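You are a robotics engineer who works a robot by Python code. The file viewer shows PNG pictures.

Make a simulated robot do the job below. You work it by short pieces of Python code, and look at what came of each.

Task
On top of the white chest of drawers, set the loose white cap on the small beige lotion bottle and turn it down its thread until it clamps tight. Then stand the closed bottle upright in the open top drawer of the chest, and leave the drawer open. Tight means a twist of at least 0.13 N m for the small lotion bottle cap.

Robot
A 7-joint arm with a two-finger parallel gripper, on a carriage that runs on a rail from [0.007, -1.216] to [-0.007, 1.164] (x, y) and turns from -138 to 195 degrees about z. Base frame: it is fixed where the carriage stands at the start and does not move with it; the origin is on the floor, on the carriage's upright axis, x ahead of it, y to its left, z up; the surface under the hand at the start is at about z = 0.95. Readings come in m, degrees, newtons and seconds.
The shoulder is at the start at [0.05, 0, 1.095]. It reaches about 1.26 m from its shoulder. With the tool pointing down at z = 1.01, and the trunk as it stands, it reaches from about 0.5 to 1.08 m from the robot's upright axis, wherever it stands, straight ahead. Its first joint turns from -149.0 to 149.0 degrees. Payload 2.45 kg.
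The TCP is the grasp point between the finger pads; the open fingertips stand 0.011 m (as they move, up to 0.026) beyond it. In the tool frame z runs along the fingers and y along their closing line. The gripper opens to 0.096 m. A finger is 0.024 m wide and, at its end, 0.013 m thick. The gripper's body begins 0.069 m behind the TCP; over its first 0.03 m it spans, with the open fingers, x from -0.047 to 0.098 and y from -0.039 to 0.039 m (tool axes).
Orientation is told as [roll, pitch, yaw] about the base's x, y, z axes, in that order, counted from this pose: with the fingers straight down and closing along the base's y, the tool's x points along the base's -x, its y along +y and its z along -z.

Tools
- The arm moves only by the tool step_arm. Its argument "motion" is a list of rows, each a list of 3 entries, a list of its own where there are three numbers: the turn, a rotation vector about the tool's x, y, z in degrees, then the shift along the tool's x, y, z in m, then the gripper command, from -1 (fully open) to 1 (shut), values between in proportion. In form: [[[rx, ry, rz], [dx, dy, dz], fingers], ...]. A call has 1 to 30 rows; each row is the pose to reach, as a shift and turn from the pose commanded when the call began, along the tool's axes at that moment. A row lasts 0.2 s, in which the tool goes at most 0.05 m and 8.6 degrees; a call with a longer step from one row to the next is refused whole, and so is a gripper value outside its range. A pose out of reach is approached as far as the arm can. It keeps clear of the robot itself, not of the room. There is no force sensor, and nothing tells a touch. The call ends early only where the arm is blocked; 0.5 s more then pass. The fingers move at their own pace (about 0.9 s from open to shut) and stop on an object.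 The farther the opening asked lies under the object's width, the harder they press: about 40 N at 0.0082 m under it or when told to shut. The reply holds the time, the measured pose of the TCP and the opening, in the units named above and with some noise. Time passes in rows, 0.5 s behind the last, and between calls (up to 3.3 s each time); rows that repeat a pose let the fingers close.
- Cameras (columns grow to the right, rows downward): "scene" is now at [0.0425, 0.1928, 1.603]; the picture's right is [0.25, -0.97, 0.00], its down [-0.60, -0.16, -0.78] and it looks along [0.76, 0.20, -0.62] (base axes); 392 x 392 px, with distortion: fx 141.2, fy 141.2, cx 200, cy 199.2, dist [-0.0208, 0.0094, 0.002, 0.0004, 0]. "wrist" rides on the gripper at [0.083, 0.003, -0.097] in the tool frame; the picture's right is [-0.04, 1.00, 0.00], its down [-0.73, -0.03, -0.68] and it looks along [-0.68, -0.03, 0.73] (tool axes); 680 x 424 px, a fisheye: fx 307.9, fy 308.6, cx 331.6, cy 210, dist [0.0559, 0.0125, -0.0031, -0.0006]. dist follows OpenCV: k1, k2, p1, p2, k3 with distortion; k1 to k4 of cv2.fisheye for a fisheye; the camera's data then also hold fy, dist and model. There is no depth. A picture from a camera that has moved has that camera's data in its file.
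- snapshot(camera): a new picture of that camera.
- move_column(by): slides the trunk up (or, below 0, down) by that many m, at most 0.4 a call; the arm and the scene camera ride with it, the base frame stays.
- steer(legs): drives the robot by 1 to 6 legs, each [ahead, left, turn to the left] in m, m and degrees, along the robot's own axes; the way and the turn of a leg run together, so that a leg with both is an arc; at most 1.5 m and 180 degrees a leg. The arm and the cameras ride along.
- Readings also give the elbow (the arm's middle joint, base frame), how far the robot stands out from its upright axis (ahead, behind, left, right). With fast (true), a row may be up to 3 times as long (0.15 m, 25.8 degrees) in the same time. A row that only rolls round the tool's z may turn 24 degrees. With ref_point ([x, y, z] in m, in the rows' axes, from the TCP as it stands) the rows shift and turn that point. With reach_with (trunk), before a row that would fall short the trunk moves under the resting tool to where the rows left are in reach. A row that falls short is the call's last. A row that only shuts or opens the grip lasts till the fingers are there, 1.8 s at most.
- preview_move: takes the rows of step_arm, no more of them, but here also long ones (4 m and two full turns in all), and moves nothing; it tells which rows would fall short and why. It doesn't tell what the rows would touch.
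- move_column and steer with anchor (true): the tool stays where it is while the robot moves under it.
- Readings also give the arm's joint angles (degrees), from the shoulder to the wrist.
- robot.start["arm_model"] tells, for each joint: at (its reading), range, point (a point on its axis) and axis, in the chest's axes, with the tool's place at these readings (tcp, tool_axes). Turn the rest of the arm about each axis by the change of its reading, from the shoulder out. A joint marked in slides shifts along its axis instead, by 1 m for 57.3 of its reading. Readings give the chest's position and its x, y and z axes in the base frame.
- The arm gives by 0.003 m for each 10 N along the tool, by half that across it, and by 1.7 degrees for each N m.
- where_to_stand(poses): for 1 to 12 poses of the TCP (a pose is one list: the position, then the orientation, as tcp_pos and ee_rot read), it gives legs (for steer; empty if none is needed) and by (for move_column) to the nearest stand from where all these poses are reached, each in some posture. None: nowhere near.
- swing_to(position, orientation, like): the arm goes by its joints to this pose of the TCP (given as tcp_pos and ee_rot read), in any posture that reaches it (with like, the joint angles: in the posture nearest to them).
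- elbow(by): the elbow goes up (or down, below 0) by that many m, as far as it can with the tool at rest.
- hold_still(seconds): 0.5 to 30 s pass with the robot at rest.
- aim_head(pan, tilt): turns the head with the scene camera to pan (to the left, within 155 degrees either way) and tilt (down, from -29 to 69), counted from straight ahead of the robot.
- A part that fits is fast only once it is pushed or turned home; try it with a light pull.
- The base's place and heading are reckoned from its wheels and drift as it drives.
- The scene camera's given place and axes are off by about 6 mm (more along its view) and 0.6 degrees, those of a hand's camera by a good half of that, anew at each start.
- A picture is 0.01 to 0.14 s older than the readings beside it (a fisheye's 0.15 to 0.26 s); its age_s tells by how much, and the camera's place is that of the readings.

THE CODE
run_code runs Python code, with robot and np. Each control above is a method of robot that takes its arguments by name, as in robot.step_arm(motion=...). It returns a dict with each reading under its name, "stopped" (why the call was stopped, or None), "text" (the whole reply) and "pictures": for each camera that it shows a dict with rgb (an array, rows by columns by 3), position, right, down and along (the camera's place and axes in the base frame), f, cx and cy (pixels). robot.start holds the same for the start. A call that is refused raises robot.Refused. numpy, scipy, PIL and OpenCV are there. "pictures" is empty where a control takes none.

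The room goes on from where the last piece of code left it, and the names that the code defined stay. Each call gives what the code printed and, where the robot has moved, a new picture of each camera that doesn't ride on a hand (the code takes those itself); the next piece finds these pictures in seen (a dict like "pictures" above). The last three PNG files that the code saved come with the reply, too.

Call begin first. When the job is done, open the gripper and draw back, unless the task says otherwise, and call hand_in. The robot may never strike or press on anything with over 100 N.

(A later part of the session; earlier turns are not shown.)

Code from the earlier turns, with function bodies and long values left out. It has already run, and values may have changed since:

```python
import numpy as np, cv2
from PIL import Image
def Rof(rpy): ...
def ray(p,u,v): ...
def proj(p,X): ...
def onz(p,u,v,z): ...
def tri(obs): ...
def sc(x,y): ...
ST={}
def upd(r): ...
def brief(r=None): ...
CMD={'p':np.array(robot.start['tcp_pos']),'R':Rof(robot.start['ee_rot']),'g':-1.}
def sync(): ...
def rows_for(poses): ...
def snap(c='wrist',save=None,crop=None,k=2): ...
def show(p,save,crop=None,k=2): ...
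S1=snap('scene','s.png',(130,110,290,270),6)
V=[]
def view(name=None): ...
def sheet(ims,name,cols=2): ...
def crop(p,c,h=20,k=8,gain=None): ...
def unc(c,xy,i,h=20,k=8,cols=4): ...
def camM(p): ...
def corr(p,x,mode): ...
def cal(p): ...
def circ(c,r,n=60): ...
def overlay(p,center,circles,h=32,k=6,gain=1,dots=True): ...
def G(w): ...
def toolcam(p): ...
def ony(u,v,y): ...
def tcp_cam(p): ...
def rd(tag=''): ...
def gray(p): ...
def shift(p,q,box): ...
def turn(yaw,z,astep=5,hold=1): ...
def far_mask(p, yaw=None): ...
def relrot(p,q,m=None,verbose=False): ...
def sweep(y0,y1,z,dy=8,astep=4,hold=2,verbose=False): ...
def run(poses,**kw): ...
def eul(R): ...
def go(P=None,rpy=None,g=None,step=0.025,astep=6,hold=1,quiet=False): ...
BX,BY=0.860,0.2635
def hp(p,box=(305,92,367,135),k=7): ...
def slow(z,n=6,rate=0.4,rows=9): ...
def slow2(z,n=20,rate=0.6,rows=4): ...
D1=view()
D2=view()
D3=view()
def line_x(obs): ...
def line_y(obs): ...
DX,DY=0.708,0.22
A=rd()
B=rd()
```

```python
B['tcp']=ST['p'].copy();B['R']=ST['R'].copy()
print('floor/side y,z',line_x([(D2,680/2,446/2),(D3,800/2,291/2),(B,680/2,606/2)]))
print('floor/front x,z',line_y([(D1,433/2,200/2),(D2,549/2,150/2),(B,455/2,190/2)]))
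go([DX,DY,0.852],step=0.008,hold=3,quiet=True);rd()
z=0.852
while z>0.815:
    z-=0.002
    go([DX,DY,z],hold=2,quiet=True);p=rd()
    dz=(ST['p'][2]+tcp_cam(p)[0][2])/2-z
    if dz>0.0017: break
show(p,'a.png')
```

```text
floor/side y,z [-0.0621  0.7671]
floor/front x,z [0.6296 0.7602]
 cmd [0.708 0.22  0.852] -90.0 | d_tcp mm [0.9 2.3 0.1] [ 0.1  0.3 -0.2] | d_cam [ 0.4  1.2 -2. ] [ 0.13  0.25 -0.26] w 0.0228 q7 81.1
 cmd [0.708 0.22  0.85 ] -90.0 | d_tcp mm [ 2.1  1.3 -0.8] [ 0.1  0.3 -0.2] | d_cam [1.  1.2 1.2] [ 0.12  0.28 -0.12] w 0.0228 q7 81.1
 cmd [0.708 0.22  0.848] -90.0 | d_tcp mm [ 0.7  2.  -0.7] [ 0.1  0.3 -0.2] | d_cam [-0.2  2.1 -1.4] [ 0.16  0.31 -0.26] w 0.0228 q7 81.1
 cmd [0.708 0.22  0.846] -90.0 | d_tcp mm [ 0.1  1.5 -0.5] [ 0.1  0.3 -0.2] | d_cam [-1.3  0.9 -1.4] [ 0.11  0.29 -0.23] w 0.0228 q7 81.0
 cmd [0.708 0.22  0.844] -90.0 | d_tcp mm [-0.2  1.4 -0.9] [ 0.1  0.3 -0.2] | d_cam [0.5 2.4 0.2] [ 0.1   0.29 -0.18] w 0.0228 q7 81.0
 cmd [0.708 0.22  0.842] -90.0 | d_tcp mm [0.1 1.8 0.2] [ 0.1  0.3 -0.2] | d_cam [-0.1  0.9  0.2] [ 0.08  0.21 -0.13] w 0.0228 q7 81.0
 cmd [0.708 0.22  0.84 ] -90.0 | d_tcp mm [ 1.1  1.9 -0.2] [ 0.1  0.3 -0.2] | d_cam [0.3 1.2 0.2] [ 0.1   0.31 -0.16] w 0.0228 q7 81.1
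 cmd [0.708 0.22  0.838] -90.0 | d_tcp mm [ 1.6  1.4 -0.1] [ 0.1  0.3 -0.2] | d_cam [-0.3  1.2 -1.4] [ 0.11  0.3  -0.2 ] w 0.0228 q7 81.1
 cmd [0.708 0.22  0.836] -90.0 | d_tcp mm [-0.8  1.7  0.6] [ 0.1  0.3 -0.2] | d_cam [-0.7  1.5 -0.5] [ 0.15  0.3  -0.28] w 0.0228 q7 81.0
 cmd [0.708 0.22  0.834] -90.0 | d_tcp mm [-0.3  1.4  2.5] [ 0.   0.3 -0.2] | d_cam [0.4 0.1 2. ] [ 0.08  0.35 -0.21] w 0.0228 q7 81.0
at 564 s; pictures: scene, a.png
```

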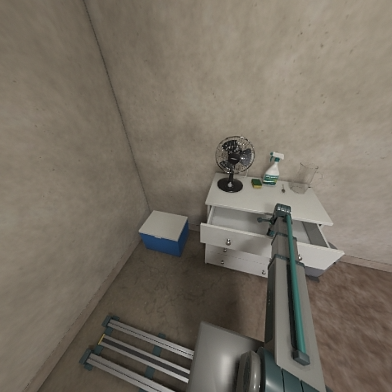

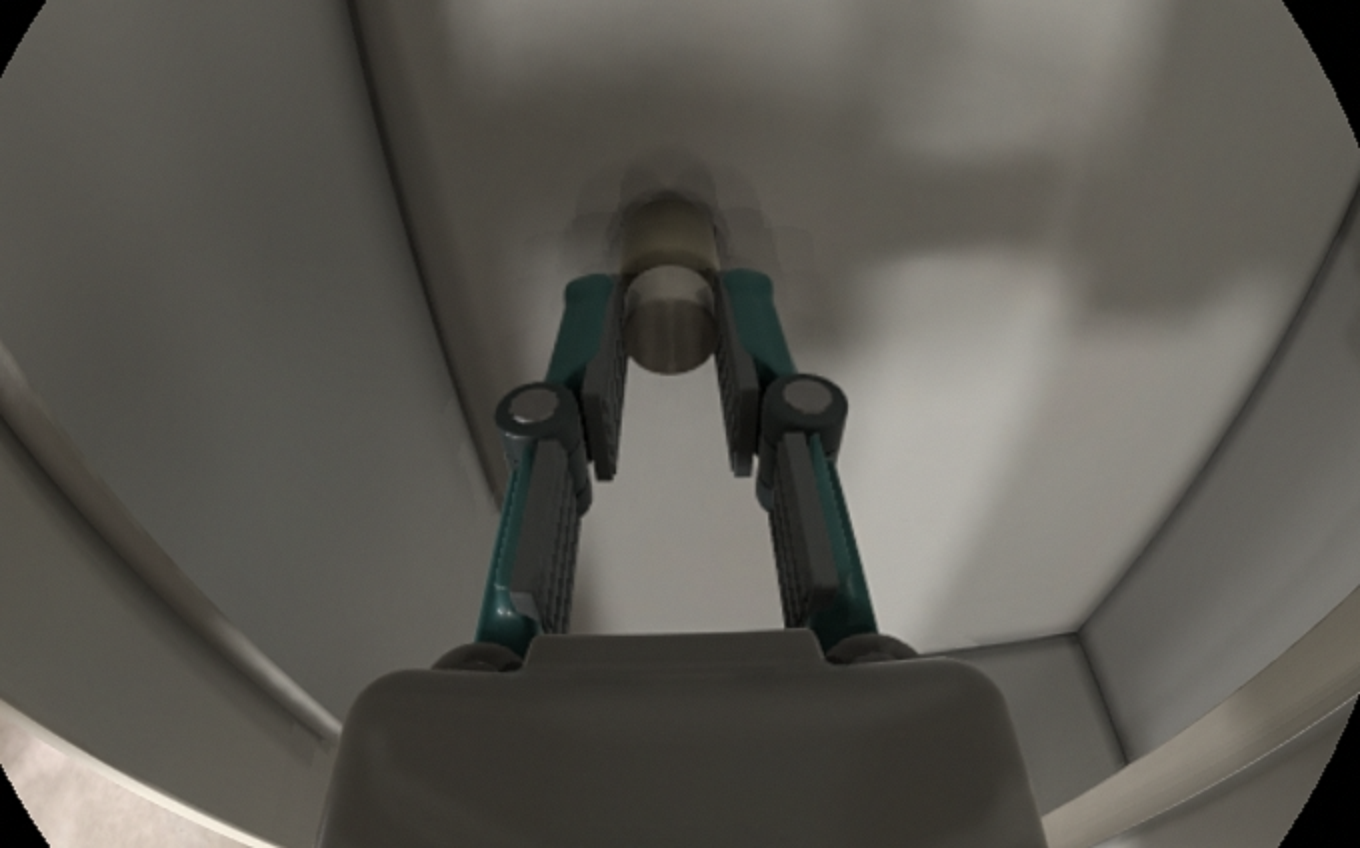

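```python
go([DX,DY,0.836],hold=3,quiet=True);rd()
go(g=G(0.026),hold=3,quiet=True);go(g=G(0.045),hold=3,quiet=True);A=rd('open')
go([DX,DY,0.88],step=0.008,hold=3,quiet=True);B=rd()
go([DX,DY,1.02],step=0.025,hold=1,quiet=True)
go([DX,DY+0.10,1.02],step=0.025,hold=3,quiet=True);C=view()
sheet([crop(p,(335,135),60,4,gain=1)[0] for p in (A,B)],'a.png',2);show(C,'b.png')
```

```text
cmd [0.708 0.22  0.836] -90.0 | d_tcp mm [-0.5  1.4  0.6] [ 0.1  0.3 -0.2] | d_cam [0.2 0.2 0. ] [ 0.16  0.28 -0.21] w 0.0228 q7 81.0
open cmd [0.708 0.22  0.836] -90.0 | d_tcp mm [-0.5  1.4  0.7] [ 0.1  0.3 -0.2] | d_cam [0.2 0.2 0. ] [ 0.15  0.29 -0.21] w 0.045 q7 81.0
 cmd [0.708 0.22  0.88 ] -90.0 | d_tcp mm [ 0.5  0.4 -0.9] [ 0.1  0.3 -0.2] | d_cam [ 0.3  0.3 -0.7] [ 0.13  0.36 -0.21] w 0.045 q7 81.0
at 573 s; pictures: scene, a.png, b.png
```

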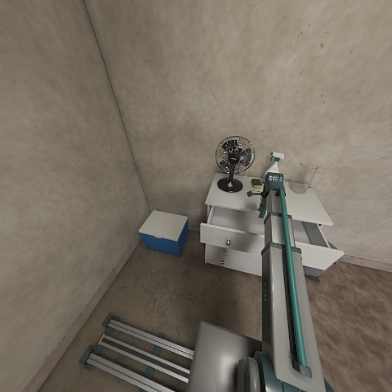

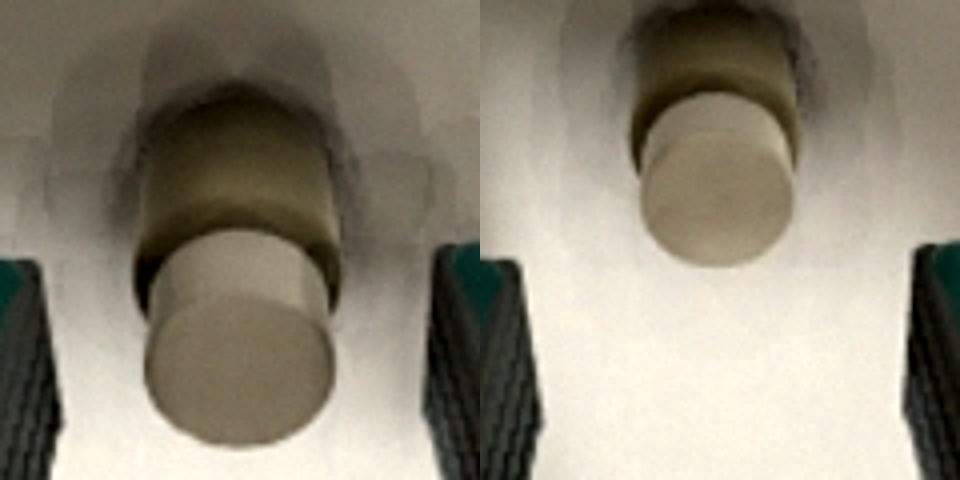

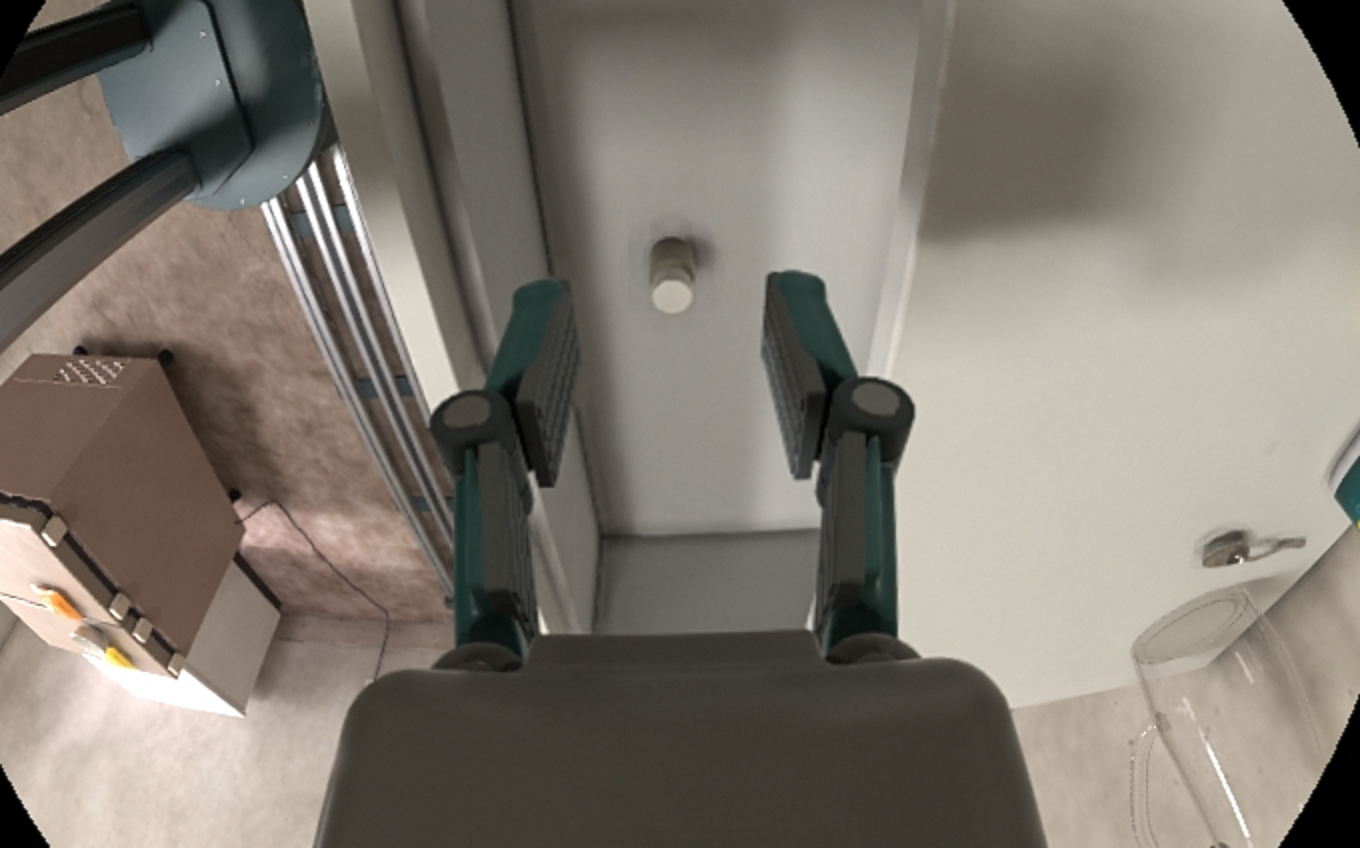

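```python
go([0.70,0.40,1.15],step=0.025,g=-1,hold=4)
upd(robot.hold_still(seconds=5))
F1=snap(save='a.png'); S3=snap('scene')
sheet([Image.fromarray(s['rgb']).crop((190,125,350,285)).resize((640,640),Image.BICUBIC) for s in (S1,S3)],'s.png',2)
```

```text
t 575.4 tcp [0.7001, 0.4004, 1.1508] rot [0.1, 0.3, -90.2] w 0.0957 q [-6.4, 112.5, 7.1, 7.1, 0.3, -112.4, 96.7] stop None
at 580 s; pictures: scene, a.png, s.png
```

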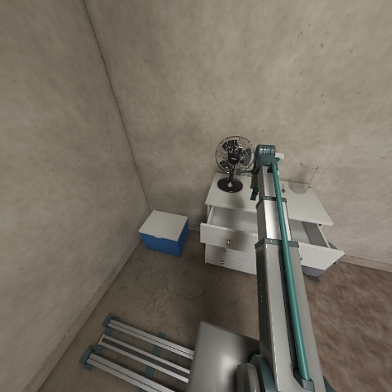

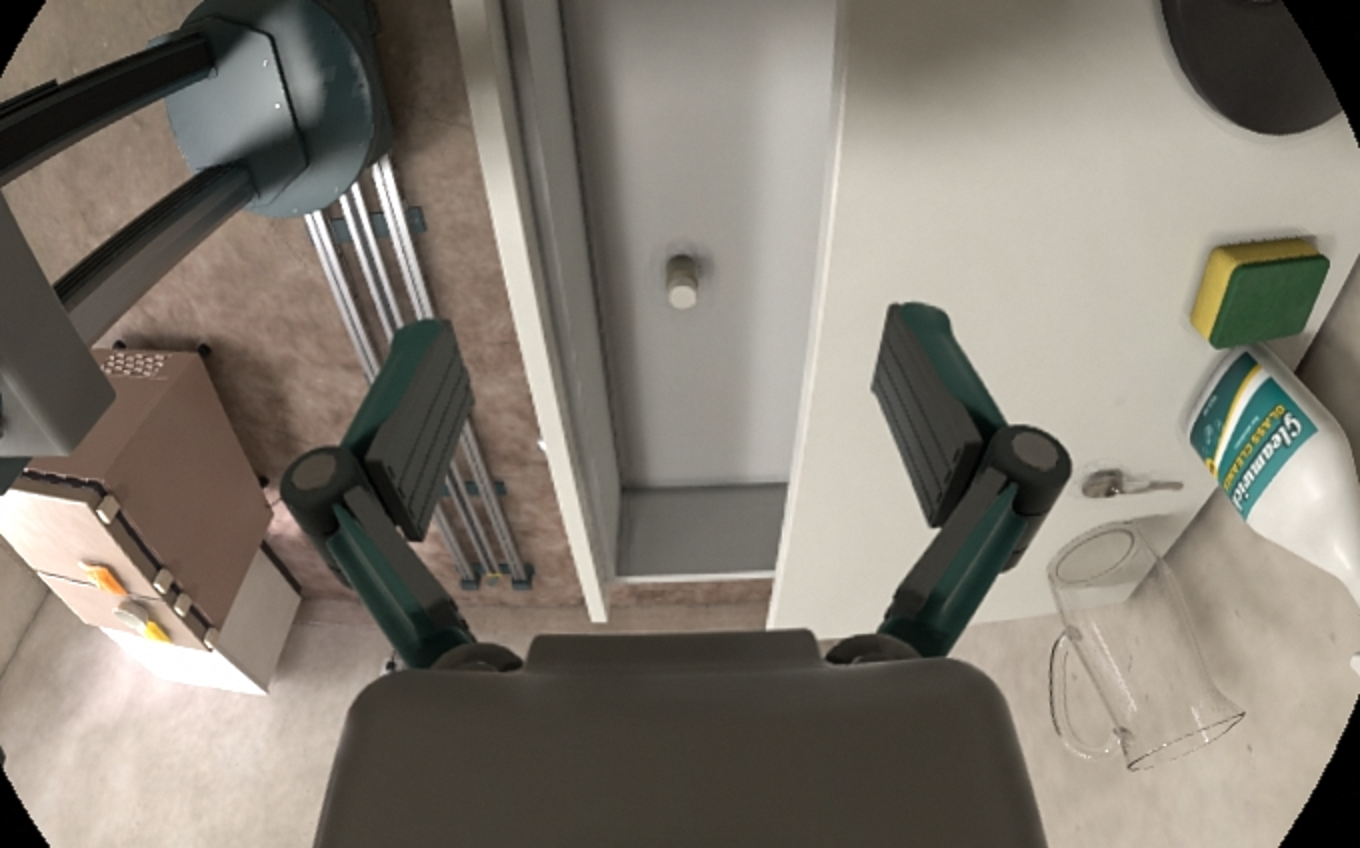

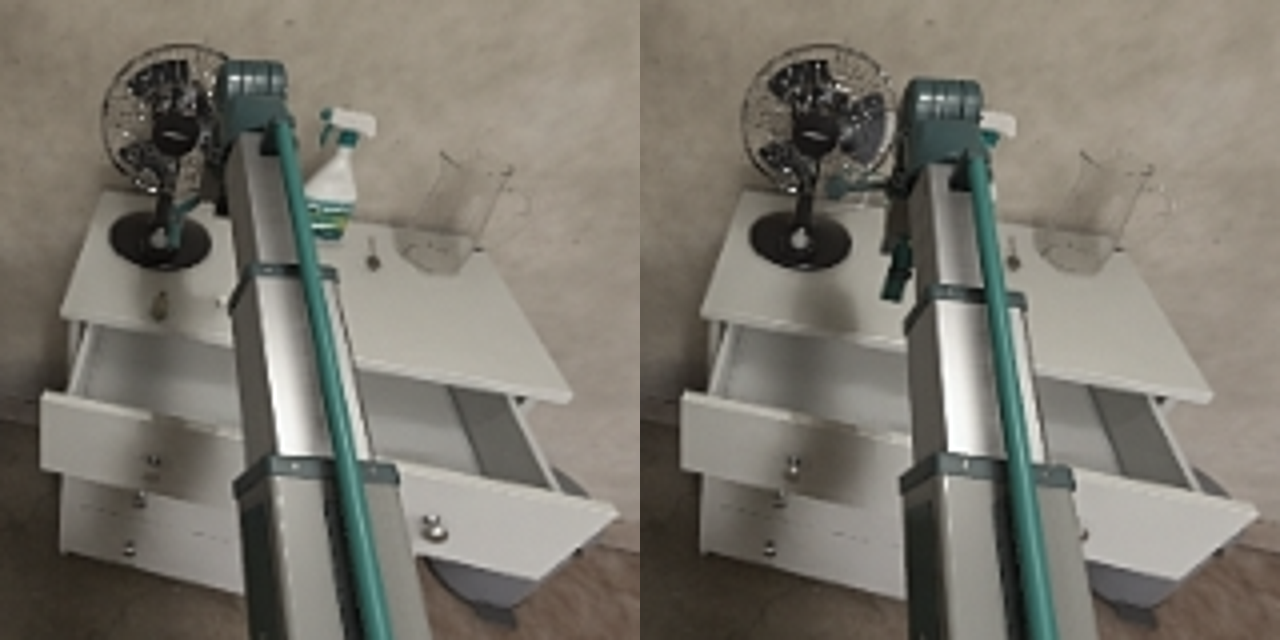

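Request:
hand_in()

```text
Handed in.
```

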